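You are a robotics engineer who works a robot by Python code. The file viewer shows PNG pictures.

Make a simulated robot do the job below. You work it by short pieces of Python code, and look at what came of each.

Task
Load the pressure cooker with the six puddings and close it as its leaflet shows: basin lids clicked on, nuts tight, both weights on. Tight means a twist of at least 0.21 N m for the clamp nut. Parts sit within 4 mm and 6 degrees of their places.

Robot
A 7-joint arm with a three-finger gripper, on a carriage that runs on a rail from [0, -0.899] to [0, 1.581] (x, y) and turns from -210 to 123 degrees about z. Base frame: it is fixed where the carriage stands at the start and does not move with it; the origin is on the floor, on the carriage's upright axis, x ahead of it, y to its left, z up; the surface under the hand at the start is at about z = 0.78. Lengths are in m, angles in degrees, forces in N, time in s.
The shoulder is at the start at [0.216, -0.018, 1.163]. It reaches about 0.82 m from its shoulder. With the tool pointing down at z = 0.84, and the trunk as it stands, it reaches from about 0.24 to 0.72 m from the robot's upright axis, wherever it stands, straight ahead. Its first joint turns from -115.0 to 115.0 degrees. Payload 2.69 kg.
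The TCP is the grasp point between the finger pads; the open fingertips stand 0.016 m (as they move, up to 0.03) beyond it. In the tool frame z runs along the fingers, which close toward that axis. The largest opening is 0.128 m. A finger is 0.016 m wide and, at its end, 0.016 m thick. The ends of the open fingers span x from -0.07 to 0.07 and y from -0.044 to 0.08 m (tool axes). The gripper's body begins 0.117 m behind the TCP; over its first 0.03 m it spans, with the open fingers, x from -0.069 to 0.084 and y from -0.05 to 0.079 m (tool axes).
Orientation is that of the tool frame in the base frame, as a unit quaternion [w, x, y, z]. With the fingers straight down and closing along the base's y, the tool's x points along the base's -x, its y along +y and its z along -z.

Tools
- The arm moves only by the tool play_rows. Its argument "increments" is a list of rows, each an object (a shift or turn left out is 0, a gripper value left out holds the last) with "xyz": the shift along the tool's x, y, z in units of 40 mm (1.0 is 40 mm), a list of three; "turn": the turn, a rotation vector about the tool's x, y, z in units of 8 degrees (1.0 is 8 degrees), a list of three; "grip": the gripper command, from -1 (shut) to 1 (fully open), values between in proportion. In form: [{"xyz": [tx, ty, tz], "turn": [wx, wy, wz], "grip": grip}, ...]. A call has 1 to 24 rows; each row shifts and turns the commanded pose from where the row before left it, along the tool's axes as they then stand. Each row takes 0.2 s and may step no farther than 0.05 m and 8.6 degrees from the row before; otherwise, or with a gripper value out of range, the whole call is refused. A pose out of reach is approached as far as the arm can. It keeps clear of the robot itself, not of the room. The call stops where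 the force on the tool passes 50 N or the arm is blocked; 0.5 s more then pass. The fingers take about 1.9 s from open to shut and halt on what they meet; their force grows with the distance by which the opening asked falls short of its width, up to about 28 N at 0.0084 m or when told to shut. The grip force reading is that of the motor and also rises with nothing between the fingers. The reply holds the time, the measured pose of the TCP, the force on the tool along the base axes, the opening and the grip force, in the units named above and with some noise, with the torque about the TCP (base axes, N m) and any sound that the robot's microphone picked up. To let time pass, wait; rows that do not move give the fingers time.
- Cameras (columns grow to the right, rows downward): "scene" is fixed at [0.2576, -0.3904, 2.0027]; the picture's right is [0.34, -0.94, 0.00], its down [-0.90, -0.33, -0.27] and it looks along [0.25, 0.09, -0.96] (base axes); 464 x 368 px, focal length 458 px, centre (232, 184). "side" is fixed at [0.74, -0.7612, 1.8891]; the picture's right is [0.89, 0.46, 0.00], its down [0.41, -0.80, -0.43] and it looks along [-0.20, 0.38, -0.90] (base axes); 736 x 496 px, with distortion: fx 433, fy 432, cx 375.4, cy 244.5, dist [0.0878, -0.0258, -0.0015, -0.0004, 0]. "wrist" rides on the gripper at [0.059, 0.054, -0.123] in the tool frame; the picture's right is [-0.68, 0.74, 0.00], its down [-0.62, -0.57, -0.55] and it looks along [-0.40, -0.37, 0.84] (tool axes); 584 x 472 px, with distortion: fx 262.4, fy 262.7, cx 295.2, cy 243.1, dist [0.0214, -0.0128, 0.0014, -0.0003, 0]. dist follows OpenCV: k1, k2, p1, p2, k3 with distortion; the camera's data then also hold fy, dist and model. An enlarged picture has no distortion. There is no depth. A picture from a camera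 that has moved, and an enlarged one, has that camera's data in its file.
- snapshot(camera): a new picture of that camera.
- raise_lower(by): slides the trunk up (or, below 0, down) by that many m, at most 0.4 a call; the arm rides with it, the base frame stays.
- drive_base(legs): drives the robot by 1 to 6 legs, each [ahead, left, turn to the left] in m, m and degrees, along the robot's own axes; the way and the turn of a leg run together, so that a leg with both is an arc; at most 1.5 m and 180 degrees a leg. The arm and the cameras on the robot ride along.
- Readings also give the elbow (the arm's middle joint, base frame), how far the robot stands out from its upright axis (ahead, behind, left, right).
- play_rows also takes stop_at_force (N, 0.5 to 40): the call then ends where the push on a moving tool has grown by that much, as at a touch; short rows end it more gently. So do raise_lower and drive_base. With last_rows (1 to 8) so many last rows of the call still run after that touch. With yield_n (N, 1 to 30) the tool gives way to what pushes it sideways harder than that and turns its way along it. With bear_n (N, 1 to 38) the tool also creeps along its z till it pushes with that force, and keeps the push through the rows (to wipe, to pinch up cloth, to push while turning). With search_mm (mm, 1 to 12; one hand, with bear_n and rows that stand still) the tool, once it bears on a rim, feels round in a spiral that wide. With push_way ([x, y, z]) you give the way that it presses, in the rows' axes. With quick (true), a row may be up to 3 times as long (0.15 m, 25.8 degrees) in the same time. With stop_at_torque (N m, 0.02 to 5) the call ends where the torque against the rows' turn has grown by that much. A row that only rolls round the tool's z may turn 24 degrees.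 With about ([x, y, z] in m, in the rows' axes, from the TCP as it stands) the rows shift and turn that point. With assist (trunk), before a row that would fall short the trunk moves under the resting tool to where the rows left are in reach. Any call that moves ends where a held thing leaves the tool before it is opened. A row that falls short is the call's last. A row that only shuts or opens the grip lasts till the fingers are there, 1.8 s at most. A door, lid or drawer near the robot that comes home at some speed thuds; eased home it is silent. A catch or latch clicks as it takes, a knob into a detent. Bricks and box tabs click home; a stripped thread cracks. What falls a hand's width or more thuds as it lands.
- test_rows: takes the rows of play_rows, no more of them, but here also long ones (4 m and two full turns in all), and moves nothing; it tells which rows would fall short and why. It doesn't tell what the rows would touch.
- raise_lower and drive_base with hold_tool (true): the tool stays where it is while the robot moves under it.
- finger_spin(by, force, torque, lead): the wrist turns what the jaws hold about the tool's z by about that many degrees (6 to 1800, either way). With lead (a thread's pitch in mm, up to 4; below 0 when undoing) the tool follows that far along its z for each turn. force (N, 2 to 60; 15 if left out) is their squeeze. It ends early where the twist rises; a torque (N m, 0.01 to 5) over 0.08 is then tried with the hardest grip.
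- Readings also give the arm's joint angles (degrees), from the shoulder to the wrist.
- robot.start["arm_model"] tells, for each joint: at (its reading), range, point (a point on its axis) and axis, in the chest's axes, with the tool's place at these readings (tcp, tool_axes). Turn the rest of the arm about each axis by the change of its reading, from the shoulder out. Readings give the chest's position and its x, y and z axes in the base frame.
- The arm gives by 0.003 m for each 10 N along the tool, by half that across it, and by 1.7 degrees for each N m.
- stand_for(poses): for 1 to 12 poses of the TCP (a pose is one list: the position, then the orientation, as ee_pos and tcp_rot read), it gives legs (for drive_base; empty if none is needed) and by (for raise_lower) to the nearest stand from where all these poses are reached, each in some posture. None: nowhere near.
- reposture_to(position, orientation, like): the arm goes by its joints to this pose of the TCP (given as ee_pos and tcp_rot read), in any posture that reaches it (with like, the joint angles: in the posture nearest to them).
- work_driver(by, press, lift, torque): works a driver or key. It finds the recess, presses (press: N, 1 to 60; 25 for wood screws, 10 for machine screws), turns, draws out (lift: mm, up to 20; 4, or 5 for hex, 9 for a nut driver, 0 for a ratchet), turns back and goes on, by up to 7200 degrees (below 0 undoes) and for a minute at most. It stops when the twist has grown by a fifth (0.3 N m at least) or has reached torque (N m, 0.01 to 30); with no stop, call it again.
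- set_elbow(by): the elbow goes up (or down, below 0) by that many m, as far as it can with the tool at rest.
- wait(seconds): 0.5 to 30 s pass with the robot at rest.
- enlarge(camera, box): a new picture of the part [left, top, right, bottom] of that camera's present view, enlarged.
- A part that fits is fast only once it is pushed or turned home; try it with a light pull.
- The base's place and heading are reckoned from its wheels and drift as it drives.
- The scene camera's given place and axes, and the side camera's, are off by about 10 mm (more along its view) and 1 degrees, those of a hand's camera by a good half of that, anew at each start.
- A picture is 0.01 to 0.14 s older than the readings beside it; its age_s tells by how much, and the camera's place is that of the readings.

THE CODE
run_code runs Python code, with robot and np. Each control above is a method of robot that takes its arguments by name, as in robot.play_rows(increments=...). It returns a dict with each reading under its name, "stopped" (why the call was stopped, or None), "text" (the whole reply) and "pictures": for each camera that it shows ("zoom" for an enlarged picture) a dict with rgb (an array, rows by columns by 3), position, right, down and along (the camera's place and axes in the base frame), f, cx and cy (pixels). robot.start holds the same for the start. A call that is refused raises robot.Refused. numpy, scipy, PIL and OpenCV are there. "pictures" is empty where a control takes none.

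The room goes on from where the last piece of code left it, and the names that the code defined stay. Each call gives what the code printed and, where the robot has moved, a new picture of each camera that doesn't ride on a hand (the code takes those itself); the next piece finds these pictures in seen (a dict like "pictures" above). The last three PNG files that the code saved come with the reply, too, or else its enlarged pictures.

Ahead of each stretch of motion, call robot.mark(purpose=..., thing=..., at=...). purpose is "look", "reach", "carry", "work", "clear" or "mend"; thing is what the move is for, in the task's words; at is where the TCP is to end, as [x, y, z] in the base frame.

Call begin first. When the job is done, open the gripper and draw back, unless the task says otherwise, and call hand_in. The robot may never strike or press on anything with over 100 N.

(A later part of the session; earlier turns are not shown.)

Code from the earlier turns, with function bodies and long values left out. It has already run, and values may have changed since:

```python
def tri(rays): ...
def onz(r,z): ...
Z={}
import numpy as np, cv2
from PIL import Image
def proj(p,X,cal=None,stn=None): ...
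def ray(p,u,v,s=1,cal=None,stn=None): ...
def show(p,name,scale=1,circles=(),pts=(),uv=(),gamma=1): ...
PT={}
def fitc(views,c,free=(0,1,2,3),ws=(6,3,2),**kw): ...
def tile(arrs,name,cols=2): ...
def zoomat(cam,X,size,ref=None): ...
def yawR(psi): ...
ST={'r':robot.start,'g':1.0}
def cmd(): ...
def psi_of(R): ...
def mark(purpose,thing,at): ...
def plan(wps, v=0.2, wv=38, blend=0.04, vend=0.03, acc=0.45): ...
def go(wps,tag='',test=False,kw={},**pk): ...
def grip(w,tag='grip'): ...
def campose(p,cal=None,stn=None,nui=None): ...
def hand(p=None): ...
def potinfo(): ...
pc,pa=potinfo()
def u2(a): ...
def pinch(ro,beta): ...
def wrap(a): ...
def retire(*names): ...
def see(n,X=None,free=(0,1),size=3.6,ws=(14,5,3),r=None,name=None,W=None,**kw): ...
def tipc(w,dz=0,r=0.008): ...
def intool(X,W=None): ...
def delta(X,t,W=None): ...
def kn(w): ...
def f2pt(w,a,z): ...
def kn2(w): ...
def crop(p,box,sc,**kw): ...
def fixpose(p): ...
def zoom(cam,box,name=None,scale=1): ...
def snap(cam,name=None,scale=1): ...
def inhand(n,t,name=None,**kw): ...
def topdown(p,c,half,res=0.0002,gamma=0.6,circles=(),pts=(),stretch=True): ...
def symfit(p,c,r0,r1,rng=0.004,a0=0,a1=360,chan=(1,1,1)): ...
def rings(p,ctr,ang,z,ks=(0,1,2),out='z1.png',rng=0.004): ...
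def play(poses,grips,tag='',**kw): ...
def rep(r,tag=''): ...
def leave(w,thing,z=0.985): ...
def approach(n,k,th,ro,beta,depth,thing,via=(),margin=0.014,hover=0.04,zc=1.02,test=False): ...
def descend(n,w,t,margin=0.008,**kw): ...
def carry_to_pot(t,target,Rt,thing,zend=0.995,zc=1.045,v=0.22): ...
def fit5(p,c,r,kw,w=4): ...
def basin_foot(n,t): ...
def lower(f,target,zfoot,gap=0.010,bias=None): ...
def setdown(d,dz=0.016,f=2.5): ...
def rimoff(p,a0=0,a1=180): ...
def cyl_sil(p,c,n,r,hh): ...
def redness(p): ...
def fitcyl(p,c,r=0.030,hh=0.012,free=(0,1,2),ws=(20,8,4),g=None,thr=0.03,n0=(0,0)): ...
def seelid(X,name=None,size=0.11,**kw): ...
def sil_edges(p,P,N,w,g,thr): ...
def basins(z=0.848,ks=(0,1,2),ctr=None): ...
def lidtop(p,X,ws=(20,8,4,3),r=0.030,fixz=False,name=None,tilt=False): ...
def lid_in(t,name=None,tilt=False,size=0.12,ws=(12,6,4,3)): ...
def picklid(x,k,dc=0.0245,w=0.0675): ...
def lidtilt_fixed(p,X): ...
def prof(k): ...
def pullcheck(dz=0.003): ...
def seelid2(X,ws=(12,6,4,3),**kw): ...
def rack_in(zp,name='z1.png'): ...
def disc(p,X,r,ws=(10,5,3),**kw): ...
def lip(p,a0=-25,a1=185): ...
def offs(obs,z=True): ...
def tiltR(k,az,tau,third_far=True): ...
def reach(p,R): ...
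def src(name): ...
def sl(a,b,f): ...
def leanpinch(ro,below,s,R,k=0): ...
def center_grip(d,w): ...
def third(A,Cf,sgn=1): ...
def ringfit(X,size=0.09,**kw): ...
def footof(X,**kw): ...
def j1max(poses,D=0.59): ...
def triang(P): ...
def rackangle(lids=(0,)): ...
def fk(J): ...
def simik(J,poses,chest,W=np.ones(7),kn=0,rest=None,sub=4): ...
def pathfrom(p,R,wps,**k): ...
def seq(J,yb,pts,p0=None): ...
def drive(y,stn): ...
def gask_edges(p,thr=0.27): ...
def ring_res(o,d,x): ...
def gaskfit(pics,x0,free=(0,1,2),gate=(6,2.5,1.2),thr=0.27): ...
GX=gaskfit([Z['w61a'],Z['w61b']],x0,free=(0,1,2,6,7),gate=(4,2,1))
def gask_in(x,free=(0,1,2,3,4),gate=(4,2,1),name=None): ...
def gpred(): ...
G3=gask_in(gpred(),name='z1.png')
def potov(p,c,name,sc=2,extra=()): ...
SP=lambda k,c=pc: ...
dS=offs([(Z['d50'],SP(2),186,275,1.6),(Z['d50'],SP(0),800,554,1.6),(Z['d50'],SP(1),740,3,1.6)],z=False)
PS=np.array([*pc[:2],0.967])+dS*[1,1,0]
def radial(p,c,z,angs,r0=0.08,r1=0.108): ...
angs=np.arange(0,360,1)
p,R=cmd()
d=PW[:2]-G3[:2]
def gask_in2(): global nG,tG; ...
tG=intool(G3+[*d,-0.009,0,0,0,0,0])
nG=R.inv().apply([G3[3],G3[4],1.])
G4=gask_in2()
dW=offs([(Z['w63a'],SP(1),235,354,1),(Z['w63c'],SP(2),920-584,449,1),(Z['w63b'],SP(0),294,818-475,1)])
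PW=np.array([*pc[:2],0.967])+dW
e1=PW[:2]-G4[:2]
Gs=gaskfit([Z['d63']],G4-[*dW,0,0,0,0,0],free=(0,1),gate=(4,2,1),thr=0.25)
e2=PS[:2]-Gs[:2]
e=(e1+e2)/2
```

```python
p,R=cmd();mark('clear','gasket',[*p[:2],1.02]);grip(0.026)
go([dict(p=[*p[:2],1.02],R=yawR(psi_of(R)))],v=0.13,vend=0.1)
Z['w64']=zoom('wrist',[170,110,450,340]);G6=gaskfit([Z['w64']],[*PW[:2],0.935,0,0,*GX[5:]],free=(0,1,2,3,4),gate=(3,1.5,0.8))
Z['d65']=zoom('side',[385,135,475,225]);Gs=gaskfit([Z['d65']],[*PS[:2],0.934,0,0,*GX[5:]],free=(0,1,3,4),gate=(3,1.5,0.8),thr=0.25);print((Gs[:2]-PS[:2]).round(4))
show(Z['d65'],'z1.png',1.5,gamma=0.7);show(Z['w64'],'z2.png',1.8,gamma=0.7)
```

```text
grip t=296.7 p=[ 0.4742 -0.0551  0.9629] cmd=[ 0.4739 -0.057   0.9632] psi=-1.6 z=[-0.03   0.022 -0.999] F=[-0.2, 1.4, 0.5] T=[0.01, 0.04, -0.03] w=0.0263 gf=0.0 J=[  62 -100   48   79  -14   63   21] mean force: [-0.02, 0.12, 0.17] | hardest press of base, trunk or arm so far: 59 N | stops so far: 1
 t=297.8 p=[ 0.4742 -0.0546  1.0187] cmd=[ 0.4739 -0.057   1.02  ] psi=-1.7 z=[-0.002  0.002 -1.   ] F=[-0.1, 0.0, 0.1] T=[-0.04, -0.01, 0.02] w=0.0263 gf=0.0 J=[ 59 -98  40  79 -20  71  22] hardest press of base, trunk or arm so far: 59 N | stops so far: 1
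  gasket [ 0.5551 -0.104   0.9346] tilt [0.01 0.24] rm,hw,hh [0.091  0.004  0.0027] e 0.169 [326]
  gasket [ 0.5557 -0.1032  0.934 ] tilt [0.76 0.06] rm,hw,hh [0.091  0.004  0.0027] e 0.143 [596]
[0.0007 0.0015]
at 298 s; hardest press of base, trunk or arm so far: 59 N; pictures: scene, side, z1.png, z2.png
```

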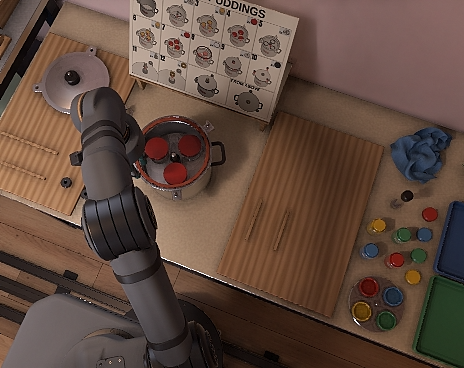

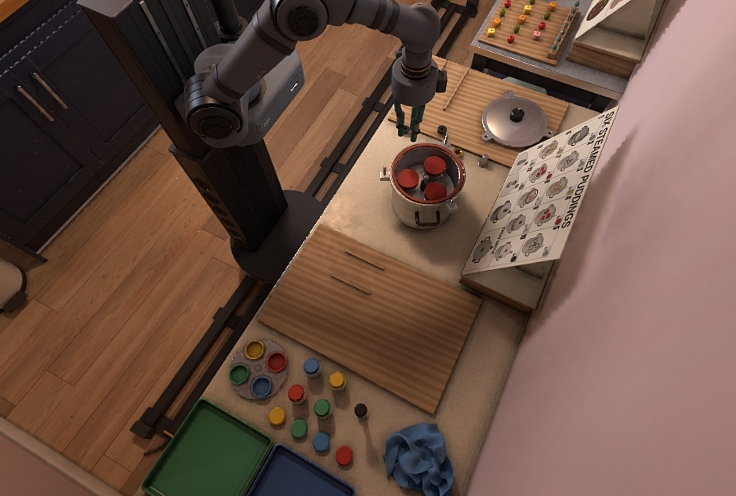

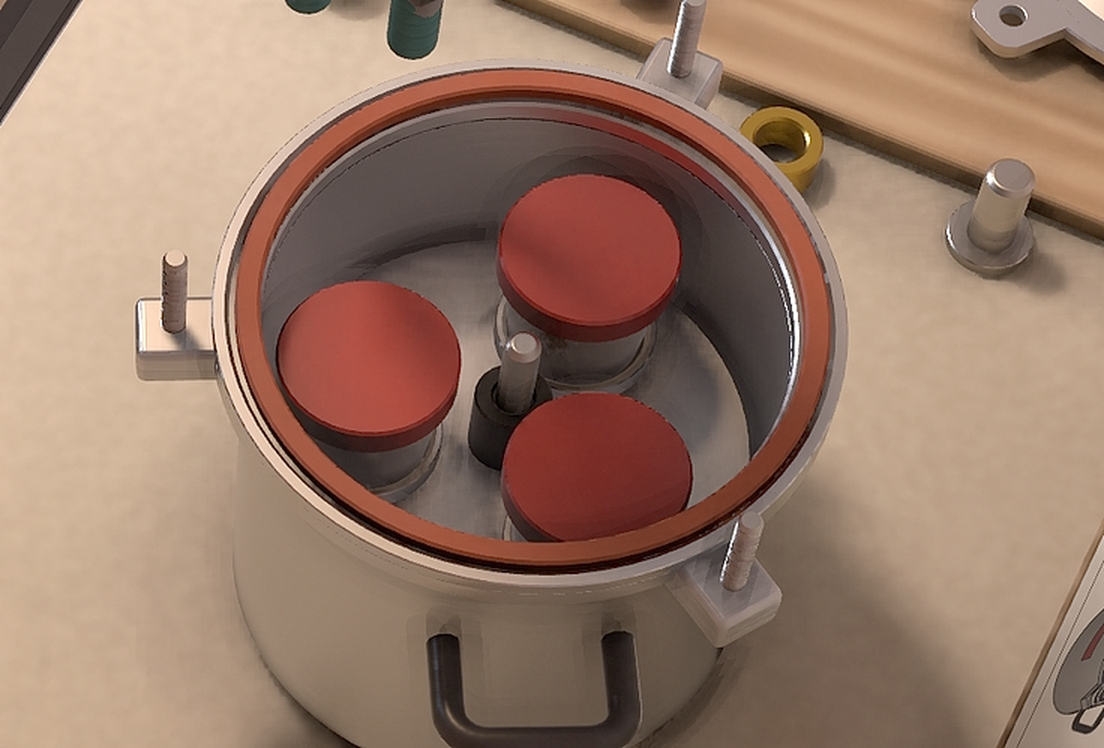

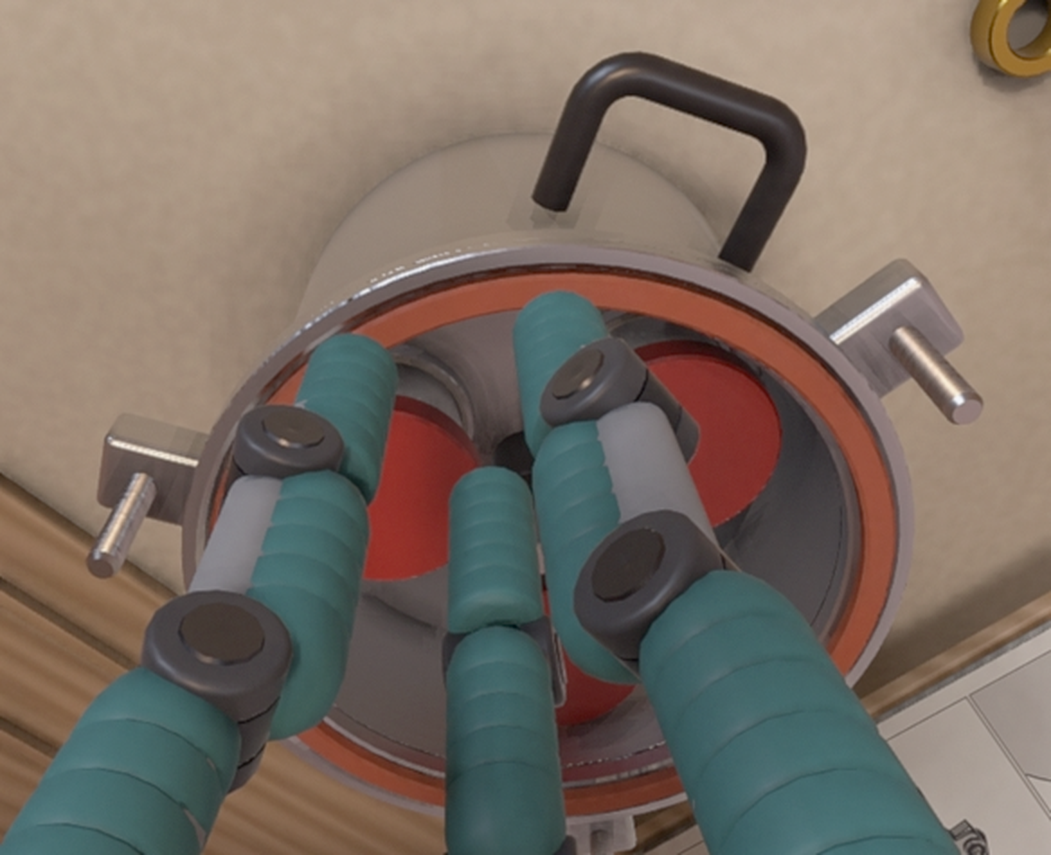

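```python
Rp=yawR(40);g=np.array([0.6919,0.2877,0.852]);mark('reach','pot lid',g)
r=drive(0.075,3)
p,R=cmd();wps=[dict(p=(p+g)/2*[1,1,0]+[0,0,1.0],w=0.058,R=sl(R,Rp,0.55),b=0.08),dict(p=g+[0,0,0.085],R=Rp,b=0.03),dict(p=g+[0,0,0.055])]
o=simik(ST['r']['joint angles'],plan(wps,v=0.2)[0],np.array(ST['r']['chest position']));print(o[-1].round(),o[:,0].max());go(wps+[dict(p=g)],test=True)
go(wps,v=0.2)
Z['w66']=snap('wrist');show(Z['w66'],'z1.png',2,pts=[PT[n] for n in('h1','h2','h3','vent','wt','ring')],gamma=0.8)
```

```text
drive t=300.1 p=[0.4723 0.2195 1.0205] cmd=[0.4723 0.2195 1.0205] psi=-1.7 z=[-0.004  0.    -1.   ] F=[1.0, 0.5, 0.9] T=[-0.04, -0.02, 0.01] w=0.0263 gf=0.0 J=[ 59 -98  40  79 -20  71  22] hardest press of base, trunk or arm so far: 59 N | stops so far: 1
[-0.001, 0.0776, 0.4] [0.0002, 0.0752, 1.1866] [1.0, 0.0058, 0.0]
[  1. -25.  77.  30. -26.  88. -41.] 55.07163396571663
11 rows; every row is in reach
 t=302.4 p=[0.6924 0.2894 0.9082] cmd=[0.6919 0.2877 0.907 ] psi=40.1 z=[-0.001 -0.003 -1.   ] F=[-0.5, -1.0, -0.7] T=[0.02, 0.01, 0.01] w=0.0582 gf=0.1 J=[ -1 -23  76  30 -26  88 -42] hardest press of base, trunk or arm so far: 59 N | stops so far: 1
at 302 s; hardest press of base, trunk or arm so far: 59 N; pictures: scene, side, z1.png
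```

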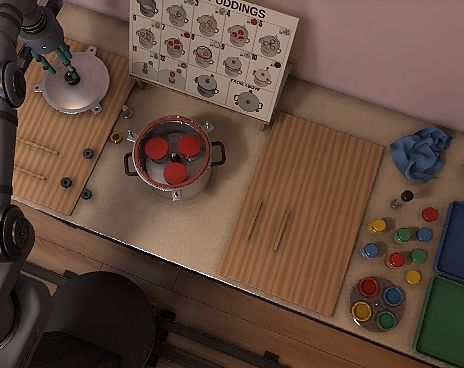

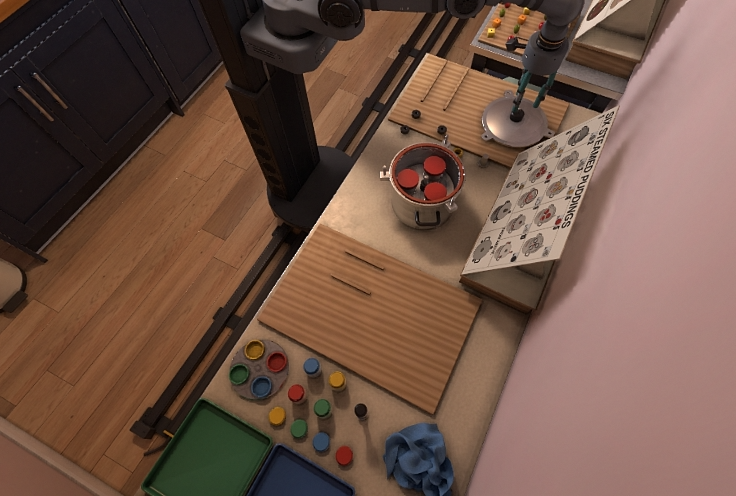

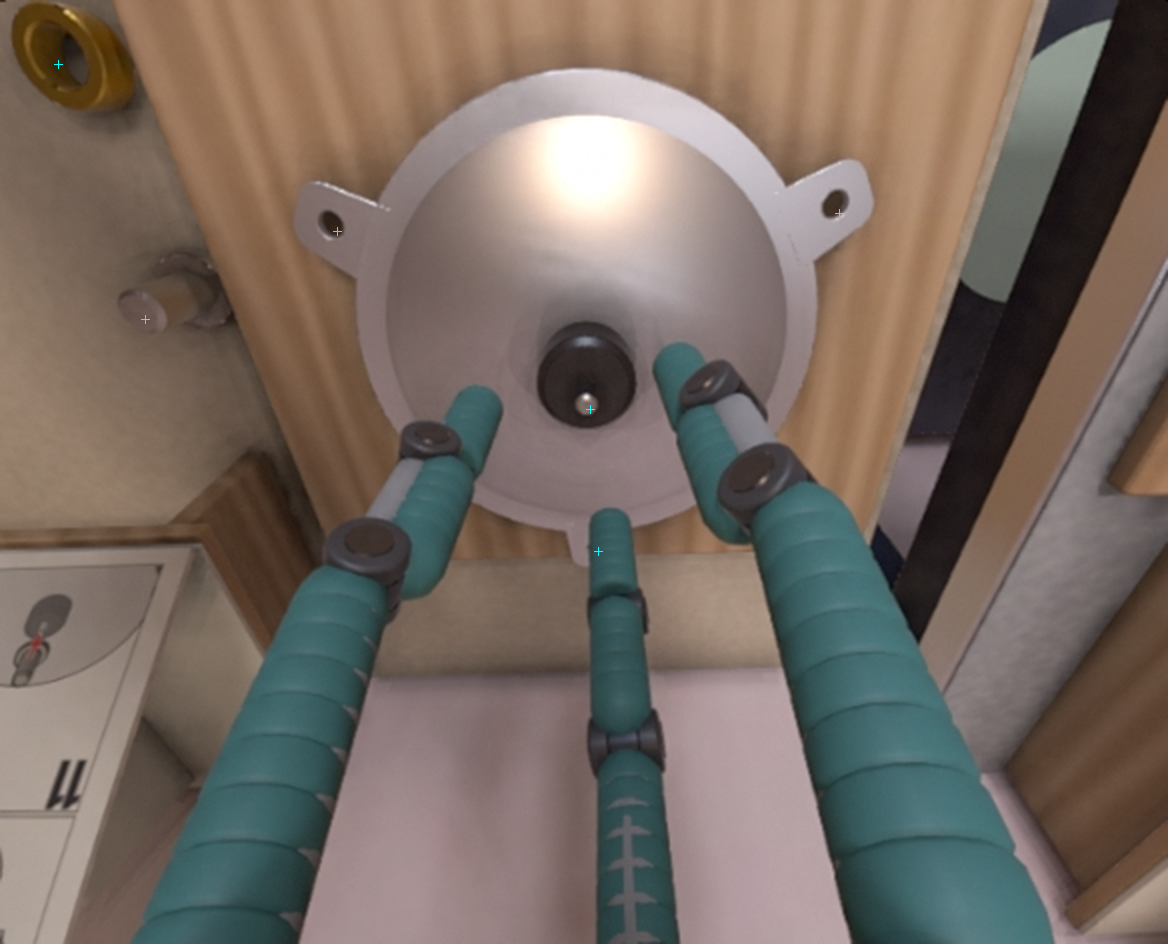

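```python
Z['w66wt']=zoom('wrist',[45,110,140,188]);Z['w66ring']=zoom('wrist',[0,0,97,79]);Z['w66k']=zoom('wrist',[245,150,342,229])
def holefit(p,X,r=0.0053,free=(0,1,3),ws=(14,6,3),**kw):
    c,e,E=fitc([(p,)],[*X[:3],r],free=(0,1),ws=ws[:1],sign=1,**kw);c,e,E=fitc([(p,)],c,free=free,ws=ws[1:],sign=1,**kw);return c,e,E[0]
H={};A=[]
for n,(u,v) in(('h1',(331,225)),('h3',(835,204))):
    X=onz(ray(Z['w66'],u,v,2),0.806);q=zoomat('wrist',X,0.04);Z['w66'+n]=q;c,e,E=holefit(q,X);H[n]=c;print(n,c.round(4),e);A.append(show(q,None,1,[c],gamma=0.7))
print('span',np.linalg.norm(H['h1'][:2]-H['h3'][:2]),'want',0.1135*3**.5)
A+=[show(Z['w66k'],None,1,gamma=0.55),show(Z['w66wt'],None,1,gamma=0.7)];tile(A,'z1.png')
Z['d66']=zoom('side',[475,85,560,155],'z2.png',1.5)
```

```text
h1 [0.6328 0.1878 0.806  0.005 ] 0.058665712412580596
h3 [0.6329 0.3855 0.806  0.0052] 0.059068576081707305
span 0.19766450221496362 want 0.19658776665906758
at 302 s; hardest press of base, trunk or arm so far: 59 N; pictures: z1.png, z2.png
```

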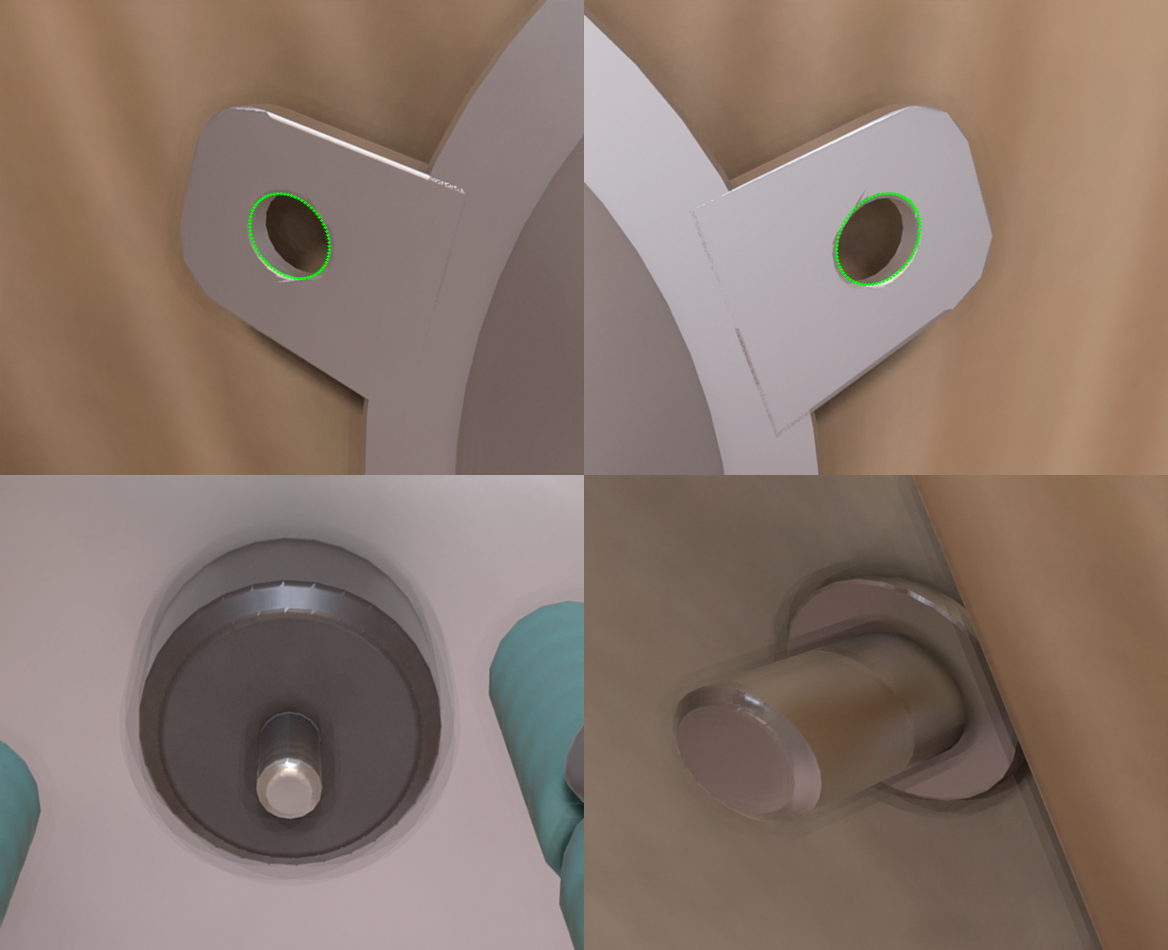

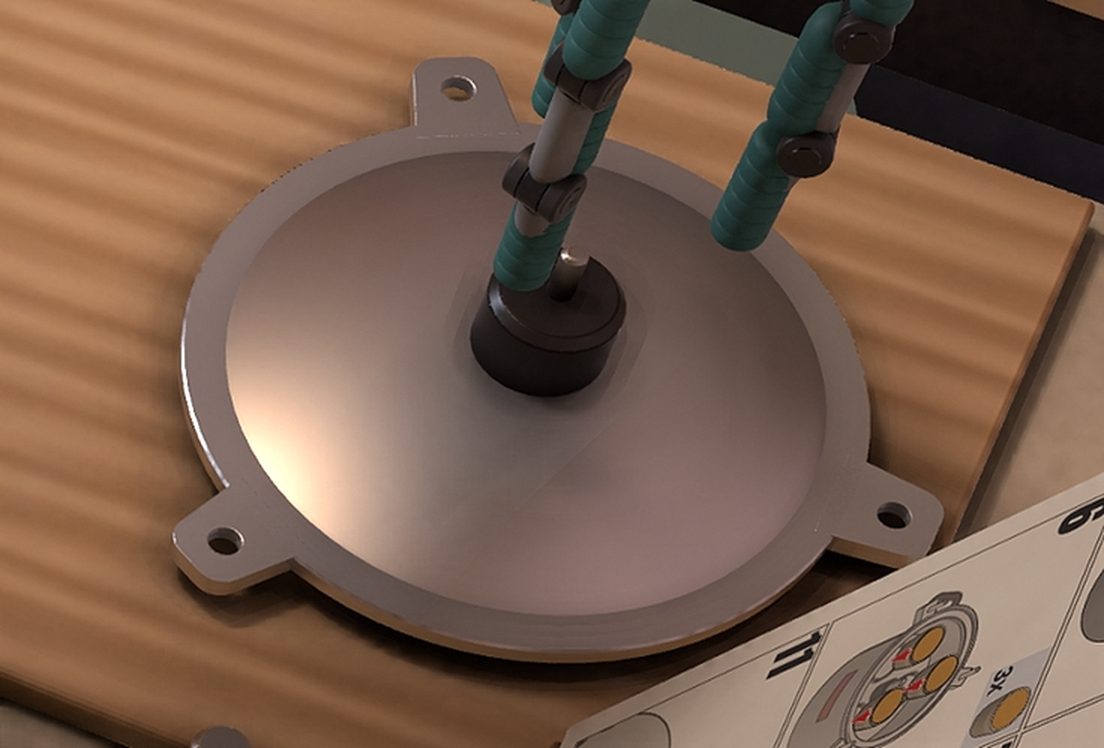

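```python
def lidpose(p1,u1,p3,u3,z0):
    # two hole centres (rays) -> z by the known span, centre, yaw
    f=lambda z:np.linalg.norm(onz(u1,z)-onz(u3,z))-0.1137*3**.5
    from scipy.optimize import brentq
    z=brentq(f,z0-0.03,z0+0.03);a,b=onz(u1,z),onz(u3,z);v=b-a;an=np.degrees(np.arctan2(v[1],v[0]))-90
    return (a+b)/2+0.1137/2*u2(an),an
def rayto(p,X): o,_=campose(p);d=np.array(X[:3])-o;return o,d/np.linalg.norm(d)
LC,LA=lidpose(None,rayto(Z['w66h1'],H['h1']),None,rayto(Z['w66h3'],H['h3']),0.806);print(LC.round(4),LA)
def onaxis(r,c):
    o,d=r;t=((c[:2]-o[:2])@d[:2])/(d[:2]@d[:2]);X=o+t*d;return X[2],np.linalg.norm(X[:2]-c[:2])
print('vent top',onaxis(ray(Z['w66k'],289,792-475),LC),'vent foot',onaxis(ray(Z['w66k'],289,741-475),LC))
c,e,E=fitc([(Z['w66k'],dict(a0=-110,a1=110))],[*LC[:2],0.839,0.018],free=(2,3),ws=(14,6,3),sign=1);print('knob top edge',c.round(4),e)
c2,e,E=fitc([(Z['w66k'],dict(a0=130,a1=230))],[*LC[:2],0.820,c[3]],free=(2,),ws=(14,6,3),sign=1);print('knob foot',c2.round(4),e)
tile([show(Z['w66k'],None,1.3,[c,c2],gamma=0.55),show(Z['d66'],None,1,[[*PT['vent'][:2],c[2],c[3]],[*PT['vent'][:2],c2[2],c[3]]],gamma=0.55)],'z1.png')
```

```text
[0.6896 0.2866 0.8069] -0.016300173240068716
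vent top (np.float64(0.8590359916155463), np.float64(0.00016498728268164508)) vent foot (np.float64(0.8434447728713484), np.float64(0.00022372711994773787))
knob top edge [0.6896 0.2866 0.8431 0.0173] 0.11084439826393802
knob foot [0.6896 0.2866 0.8296 0.0173] 0.1567587747271816
at 302 s; hardest press of base, trunk or arm so far: 59 N; pictures: z1.png
```

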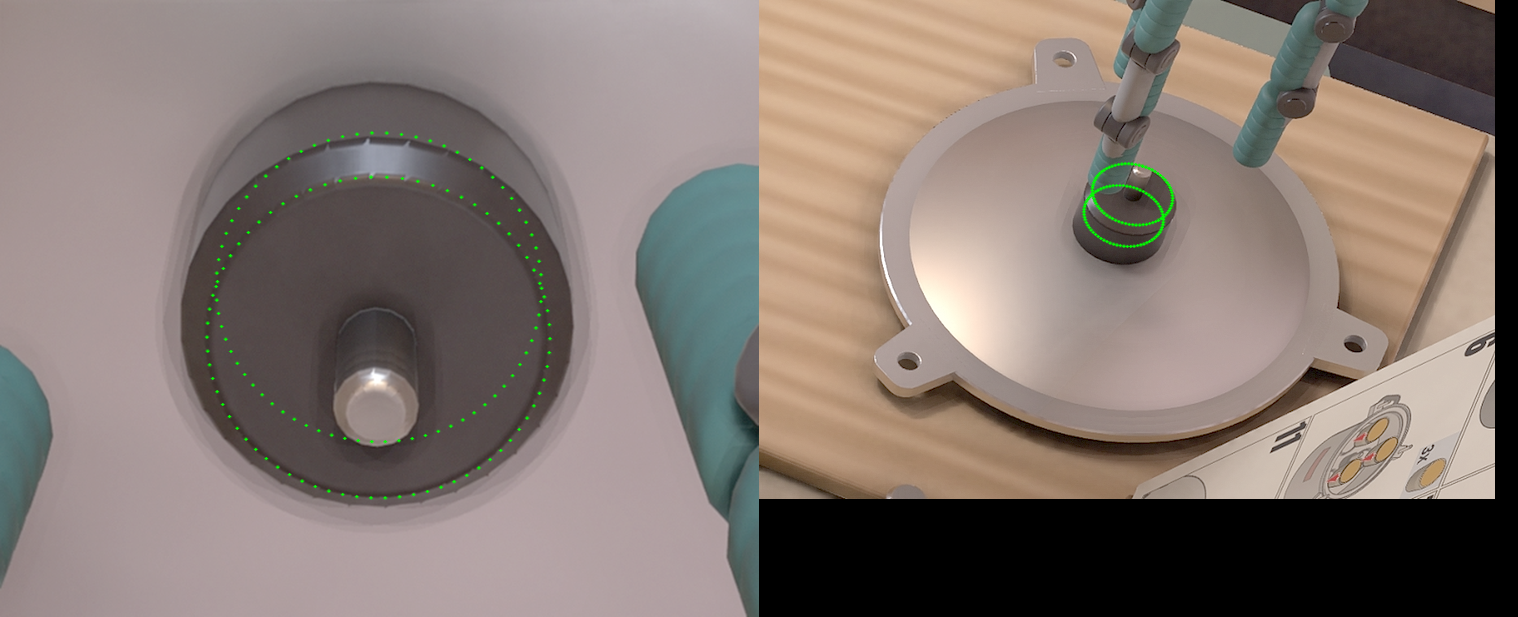

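```python
o,d=ray(Z['w66k'],290,538-475);print('knob foot z',onaxis((o,d),LC+0.020*u2(177.5)))
p,R=cmd();g=np.array([*LC[:2],0.8545])
go([dict(p=g+[0,0,0.025],b=0.006),dict(p=g,w=0.05)],v=0.09)
def holes(LC,LA,name=None,ks=(-120,120)):
    U=[];A=[]
    for a in ks:
        X=LC+0.1137*u2(LA+a);q=zoomat('wrist',X,0.04);c,e,E=holefit(q,X,r=0.0051,ws=(22,8,4,3));U.append(rayto(q,c));A.append(show(q,None,1,[c],gamma=0.7))
    C,an=lidpose(None,U[0],None,U[1],LC[2]);print('  lid',C.round(4),'yaw',round(an,2),'in tool',intool(C).round(4))
    if name: tile(A,name)
    return C,an
LC,LA=holes(LC,LA);e=(LC-cmd()[0])*[1,1,0]
if np.linalg.norm(e)>0.0008: center_grip(e,0.033)
else: grip(0.033)
LC,LA=holes(LC,LA)
assert ST['r']['gripper_force']>10
mark('carry','pot lid',[*pc[:2],0.99]);p,R=cmd();go([dict(p=p+[0,0,0.03])],v=0.08,vend=0.05)
LC,LA=holes(LC+[0,0,0.03],LA,'z1.png');Z['d67']=zoom('side',[475,75,560,145],'z2.png',1.5)
```

```text
knob foot z (np.float64(0.8215641987033746), np.float64(0.0002066651724499639))
 t=303.6 p=[0.6908 0.2857 0.8532] cmd=[0.6896 0.2866 0.8545] psi=40.0 z=[ 0.001 -0.002 -1.   ] F=[-1.3, -0.3, 0.0] T=[0.01, 0.01, 0.02] w=0.0503 gf=0.0 J=[  1 -24  83  28 -23  81 -39] hardest press of base, trunk or arm so far: 59 N | stops so far: 1
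  lid [0.69   0.287  0.8058] yaw 0.16 in tool [-0.0006  0.      0.0487]
grip t=304.9 p=[0.6911 0.2859 0.8533] cmd=[0.6896 0.2866 0.8545] psi=40.0 z=[ 0.002  0.001 -1.   ] F=[0.6, 2.1, -0.4] T=[-0.04, 0.07, 0.04] w=0.0391 gf=16.6 J=[  1 -25  83  29 -23  81 -39] mean force: [0.75, 1.11, 0.17] | hardest press of base, trunk or arm so far: 59 N | stops so far: 1
  lid [0.6892 0.2863 0.808 ] yaw -0.15 in tool [ 0.0005 -0.      0.0465]
 t=306.1 p=[0.6916 0.2854 0.884 ] cmd=[0.6896 0.2866 0.8845] psi=40.0 z=[ 0.  0. -1.] F=[-0.4, 0.6, -6.6] T=[0.0, 0.0, 0.04] w=0.0391 gf=16.6 J=[  1 -25  79  30 -24  84 -40] hardest press of base, trunk or arm so far: 59 N | stops so far: 1
  lid [0.689  0.2863 0.8376] yaw -0.2 in tool [0.0006 0.0001 0.0469]
at 306 s; hardest press of base, trunk or arm so far: 59 N; pictures: scene, side, z1.png, z2.png
```

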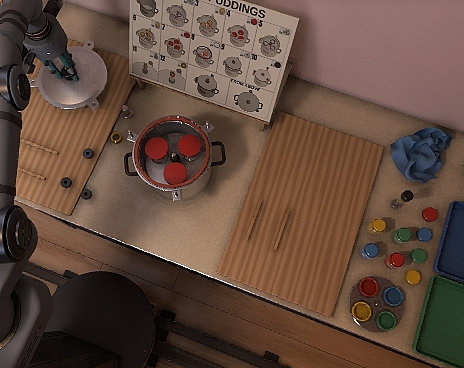

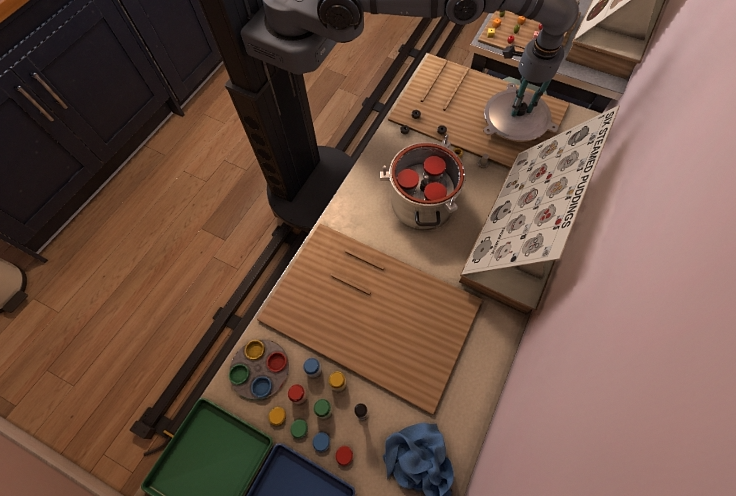

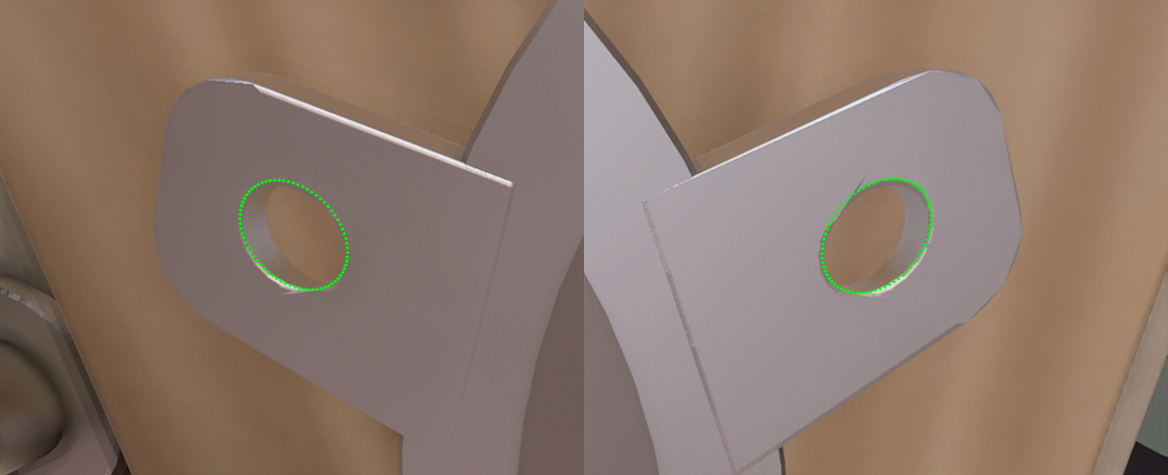

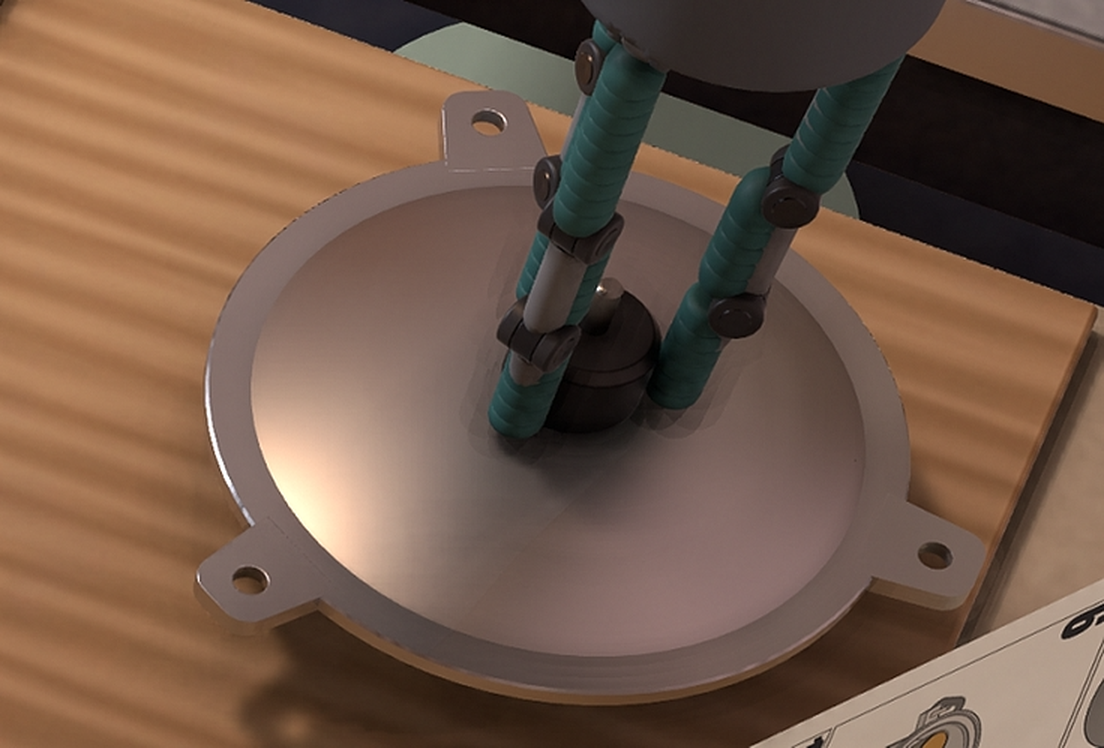

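```python
tP=intool(LC);yP=LA-40
Rt=yawR(pa-yP);p,R=cmd()
wps=[dict(p=p+[-0.01,0,0.07],b=0.05),dict(p=[0.60,0.235,1.05],b=0.05,R=sl(R,Rt,0.8)),dict(p=[0.5545,0.175,1.055],R=Rt)]
go(wps,test=True);go(wps,v=0.17)
r=drive(-0.20,4)
h,Rh=hand();LC=h+Rh.apply(tP);LC,LA=holes(LC,psi_of(Rh)+yP)
Z['w68']=snap('wrist');show(Z['w68'],'z1.png',2,pts=[SP(k) for k in range(3)],gamma=0.8)
Z['d68']=zoom('side',[380,105,490,225]);show(Z['d68'],'z2.png',1.5,gamma=0.8)
```

```text
9 rows; every row is in reach
 t=308.5 p=[0.5563 0.1746 1.0543] cmd=[0.5545 0.175  1.055 ] psi=8.5 z=[-0.002 -0.    -1.   ] F=[1.1, 0.3, -6.7] T=[0.02, 0.0, 0.03] w=0.0391 gf=16.5 J=[ 47 -76  40  70 -24  82  -4] hardest press of base, trunk or arm so far: 59 N | stops so far: 1
drive t=310.8 p=[ 0.5554 -0.1006  1.0552] cmd=[ 0.5554 -0.1006  1.0552] psi=8.9 z=[-0.002 -0.    -1.   ] F=[0.3, -0.8, -6.6] T=[0.01, -0.02, 0.03] w=0.0391 gf=16.1 J=[ 47 -76  40  70 -24  82  -4] hardest press of base, trunk or arm so far: 59 N | stops so far: 1
[0.0013, -0.2003, 0.6] [-0.0005, -0.2023, 1.1882] [1.0, 0.0091, -0.0007]
  lid [ 0.5547 -0.1008  1.008 ] yaw -31.29 in tool [ 0.0006 -0.0001  0.0472]
at 311 s; hardest press of base, trunk or arm so far: 59 N; pictures: scene, side, z1.png, z2.png
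```

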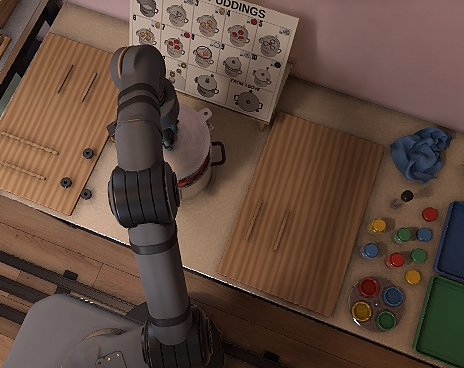

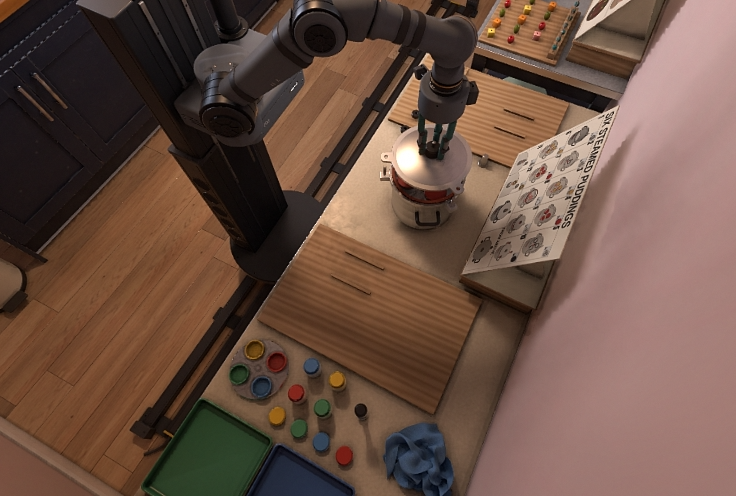

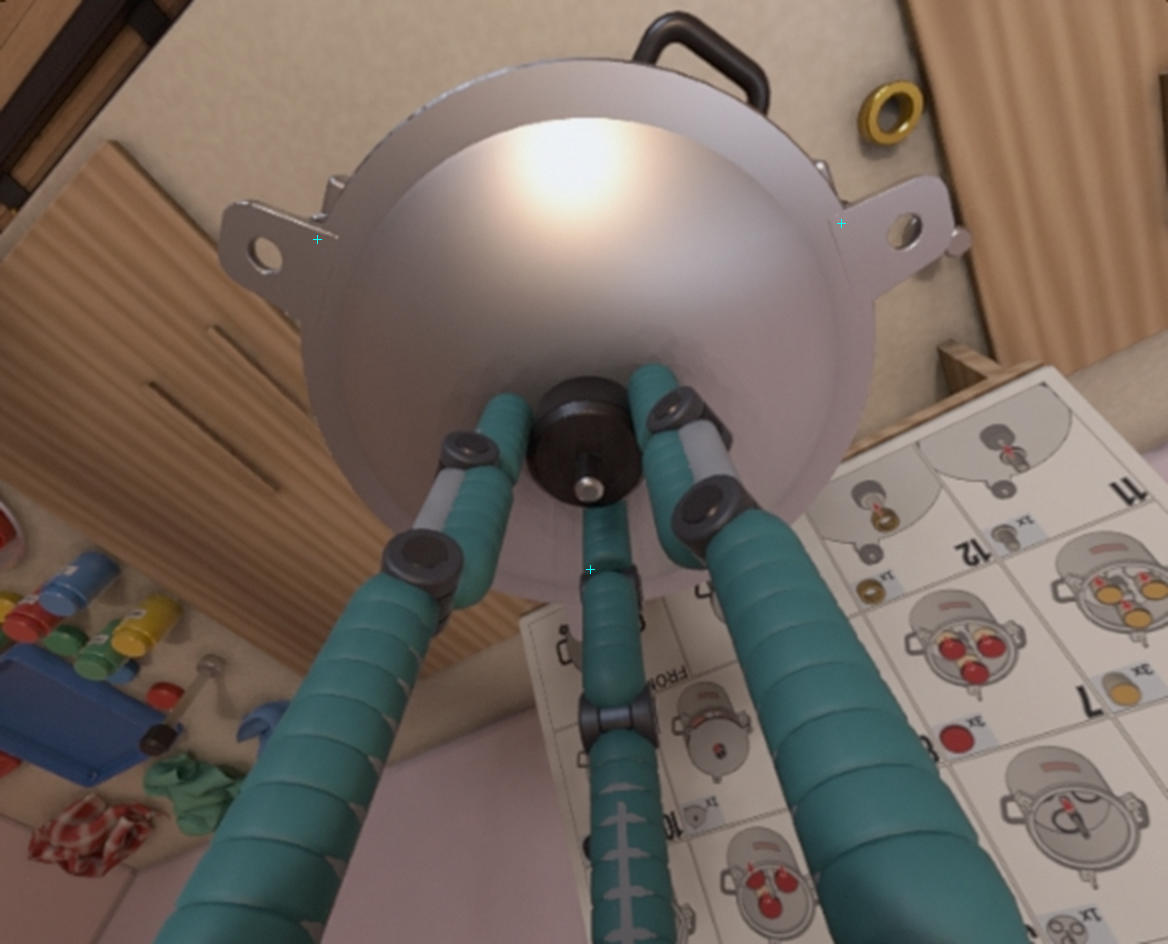

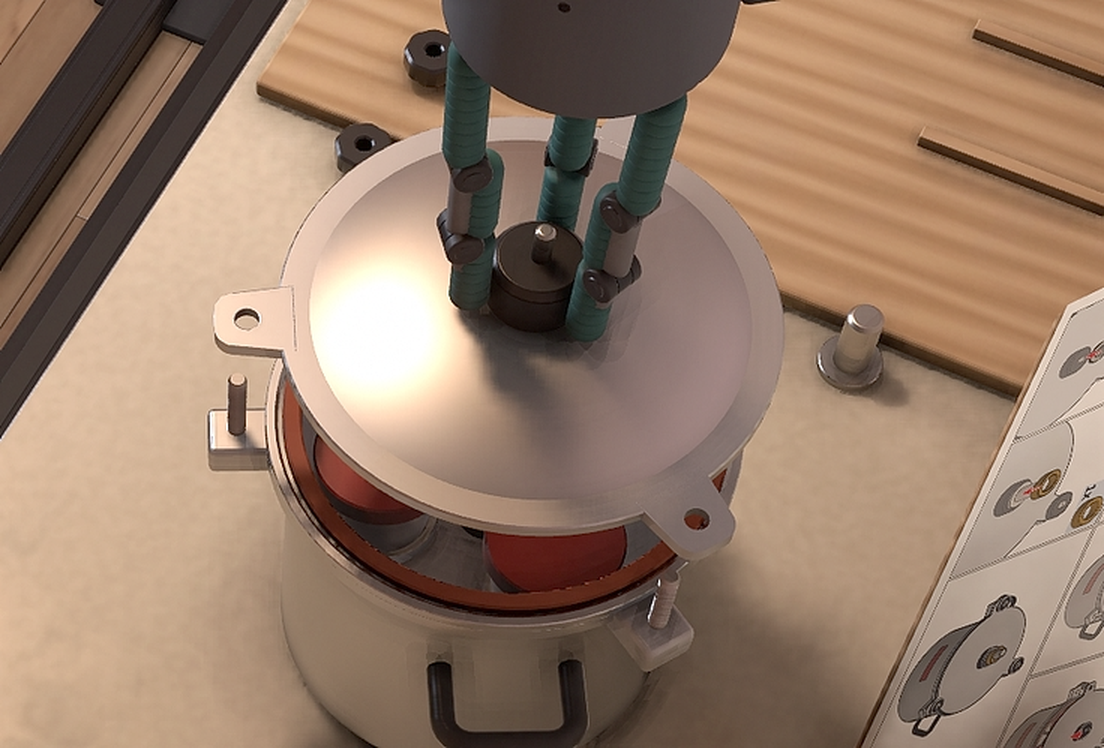

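```python
def sidez(X,size=0.06): return zoomat('side',X,size)
HB=LC+0.1137*u2(LA);HC=LC+0.1137*u2(LA-120)
Z['d68B']=zoomat('side',(HB+SP(0))/2,0.06);Z['d68C']=zoomat('side',(HC+SP(2))/2,0.06);Z['s68B']=zoomat('scene',(HB+SP(0))/2,0.06)
A=[show(Z['d68B'],None,1,pts=[HB,SP(0)],gamma=0.8),show(Z['d68C'],None,1,pts=[HC,SP(2)],gamma=0.8)];tile(A,'z1.png');show(Z['s68B'],'z2.png',1.6,pts=[HB,SP(0)],gamma=0.7)
q=zoom('wrist',[100,20,490,335]);c,e,E=fitc([(q,dict(a0=60,a1=240))],[*LC,0.0875],free=(0,1,3),ws=(8,4,3));print(c.round(4),e)
c,e,E=fitc([(q,)],[*LC,0.1005],free=(0,1,3),ws=(8,4,3));print(c.round(4),e);cc,nn=fit5(q,c,c[3],{},w=3);show(q,'z3.png',1.5,uv=E[0],gamma=0.8)
```

```text
[ 0.5544 -0.1009  1.008   0.0883] 0.08232834656410337
[ 0.5548 -0.101   1.008   0.1011] 0.23653725553534483
   fit5 [ 0.555  -0.1011  1.0083] tilt deg [ 0.4 -0.1] e 0.117
at 311 s; hardest press of base, trunk or arm so far: 59 N; pictures: z1.png, z2.png, z3.png
```

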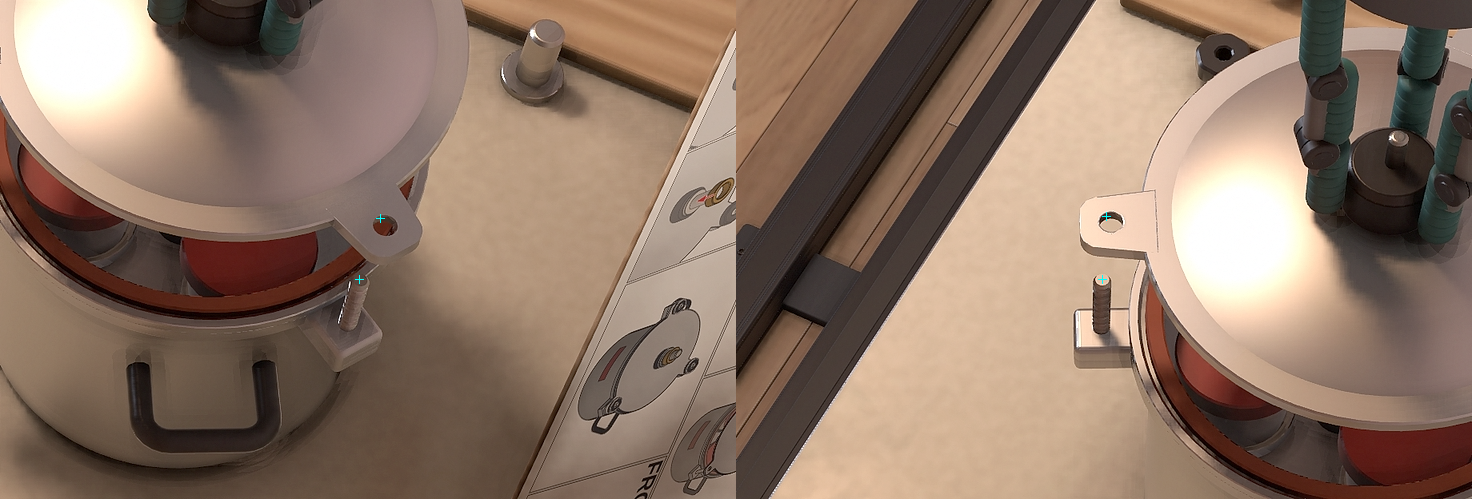

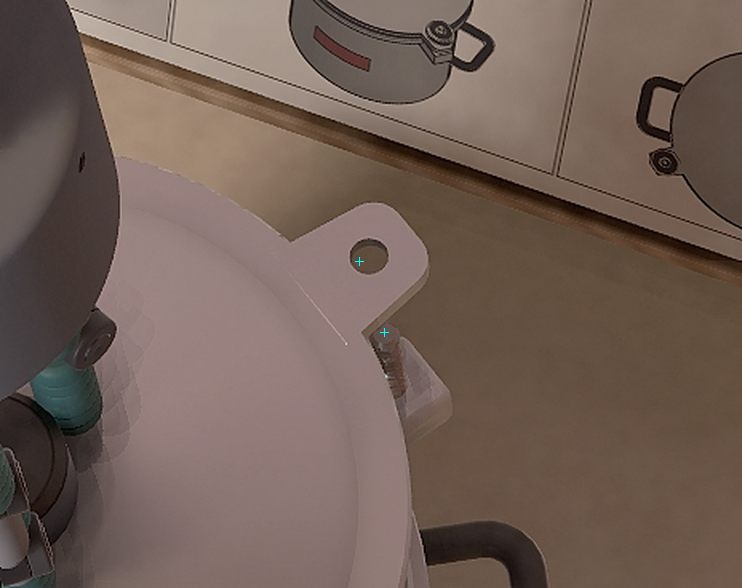

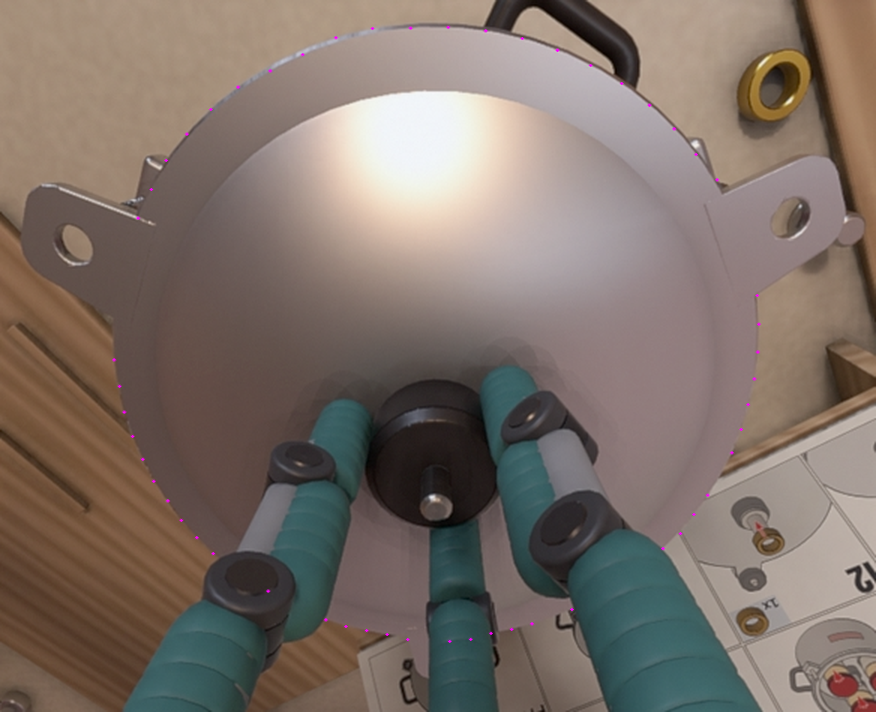

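```python
def big(p,X,h=24,sc=8,**kw):
    u,v=proj(p,np.array(X[:3]))[0].round().astype(int);return crop(p,[u-h,v-h,u+h,v+h],sc,gamma=0.7,**kw)[1]
def cf(p,X,r,ws=(5,3,2),**kw):
    c,e,E=fitc([(p,)],[*X[:3],r],free=(0,1),ws=ws,**kw);return c
def measure(items,name='z1.png'):
    out=[];A=[]
    for p,X,r in items:
        c=cf(p,X,r,ws=(4,2.5,2) if r>0.004 else (2.5,2,1.5));out.append(c);A.append(big(p,c,circles=[c]))
    tile(A,name,3);return out
o=measure([(Z['d68B'],onz(ray(Z['d68B'],386,226),1.008),0.005),(Z['d68C'],onz(ray(Z['d68C'],1111-736,222),1.008),0.005),(Z['s68B'],onz(ray(Z['s68B'],369,257,1.6),1.008),0.005),
 (Z['d68B'],SP(0),0.003),(Z['d68C'],SP(2),0.003),(Z['s68B'],SP(0),0.003)])
for c in o: print(c.round(4))
hb=tri([rayto(Z['d68B'],o[0]),rayto(Z['s68B'],o[2])]);sb=tri([rayto(Z['d68B'],o[3]),rayto(Z['s68B'],o[5])]);print(hb,sb,(hb[0]-sb[0]).round(4))
```

```text
[ 0.6549 -0.1619  1.008   0.005 ]
[ 0.4581 -0.1573  1.008   0.005 ]
[ 0.6541 -0.1616  1.008   0.005 ]
[ 0.6518 -0.1638  0.967   0.003 ]
[ 0.455  -0.1581  0.967   0.003 ]
[ 0.6514 -0.1639  0.967   0.003 ]
(array([ 0.65470253, -0.16116614,  1.00671031]), [np.float64(0.00017805241889585384), np.float64(0.0001780524188959228)]) (array([ 0.65163789, -0.16367462,  0.96657904]), [np.float64(0.00016498670272627452), np.float64(0.00016498670272613577)]) [0.0031 0.0025 0.0401]
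at 311 s; hardest press of base, trunk or arm so far: 59 N; pictures: z1.png
```

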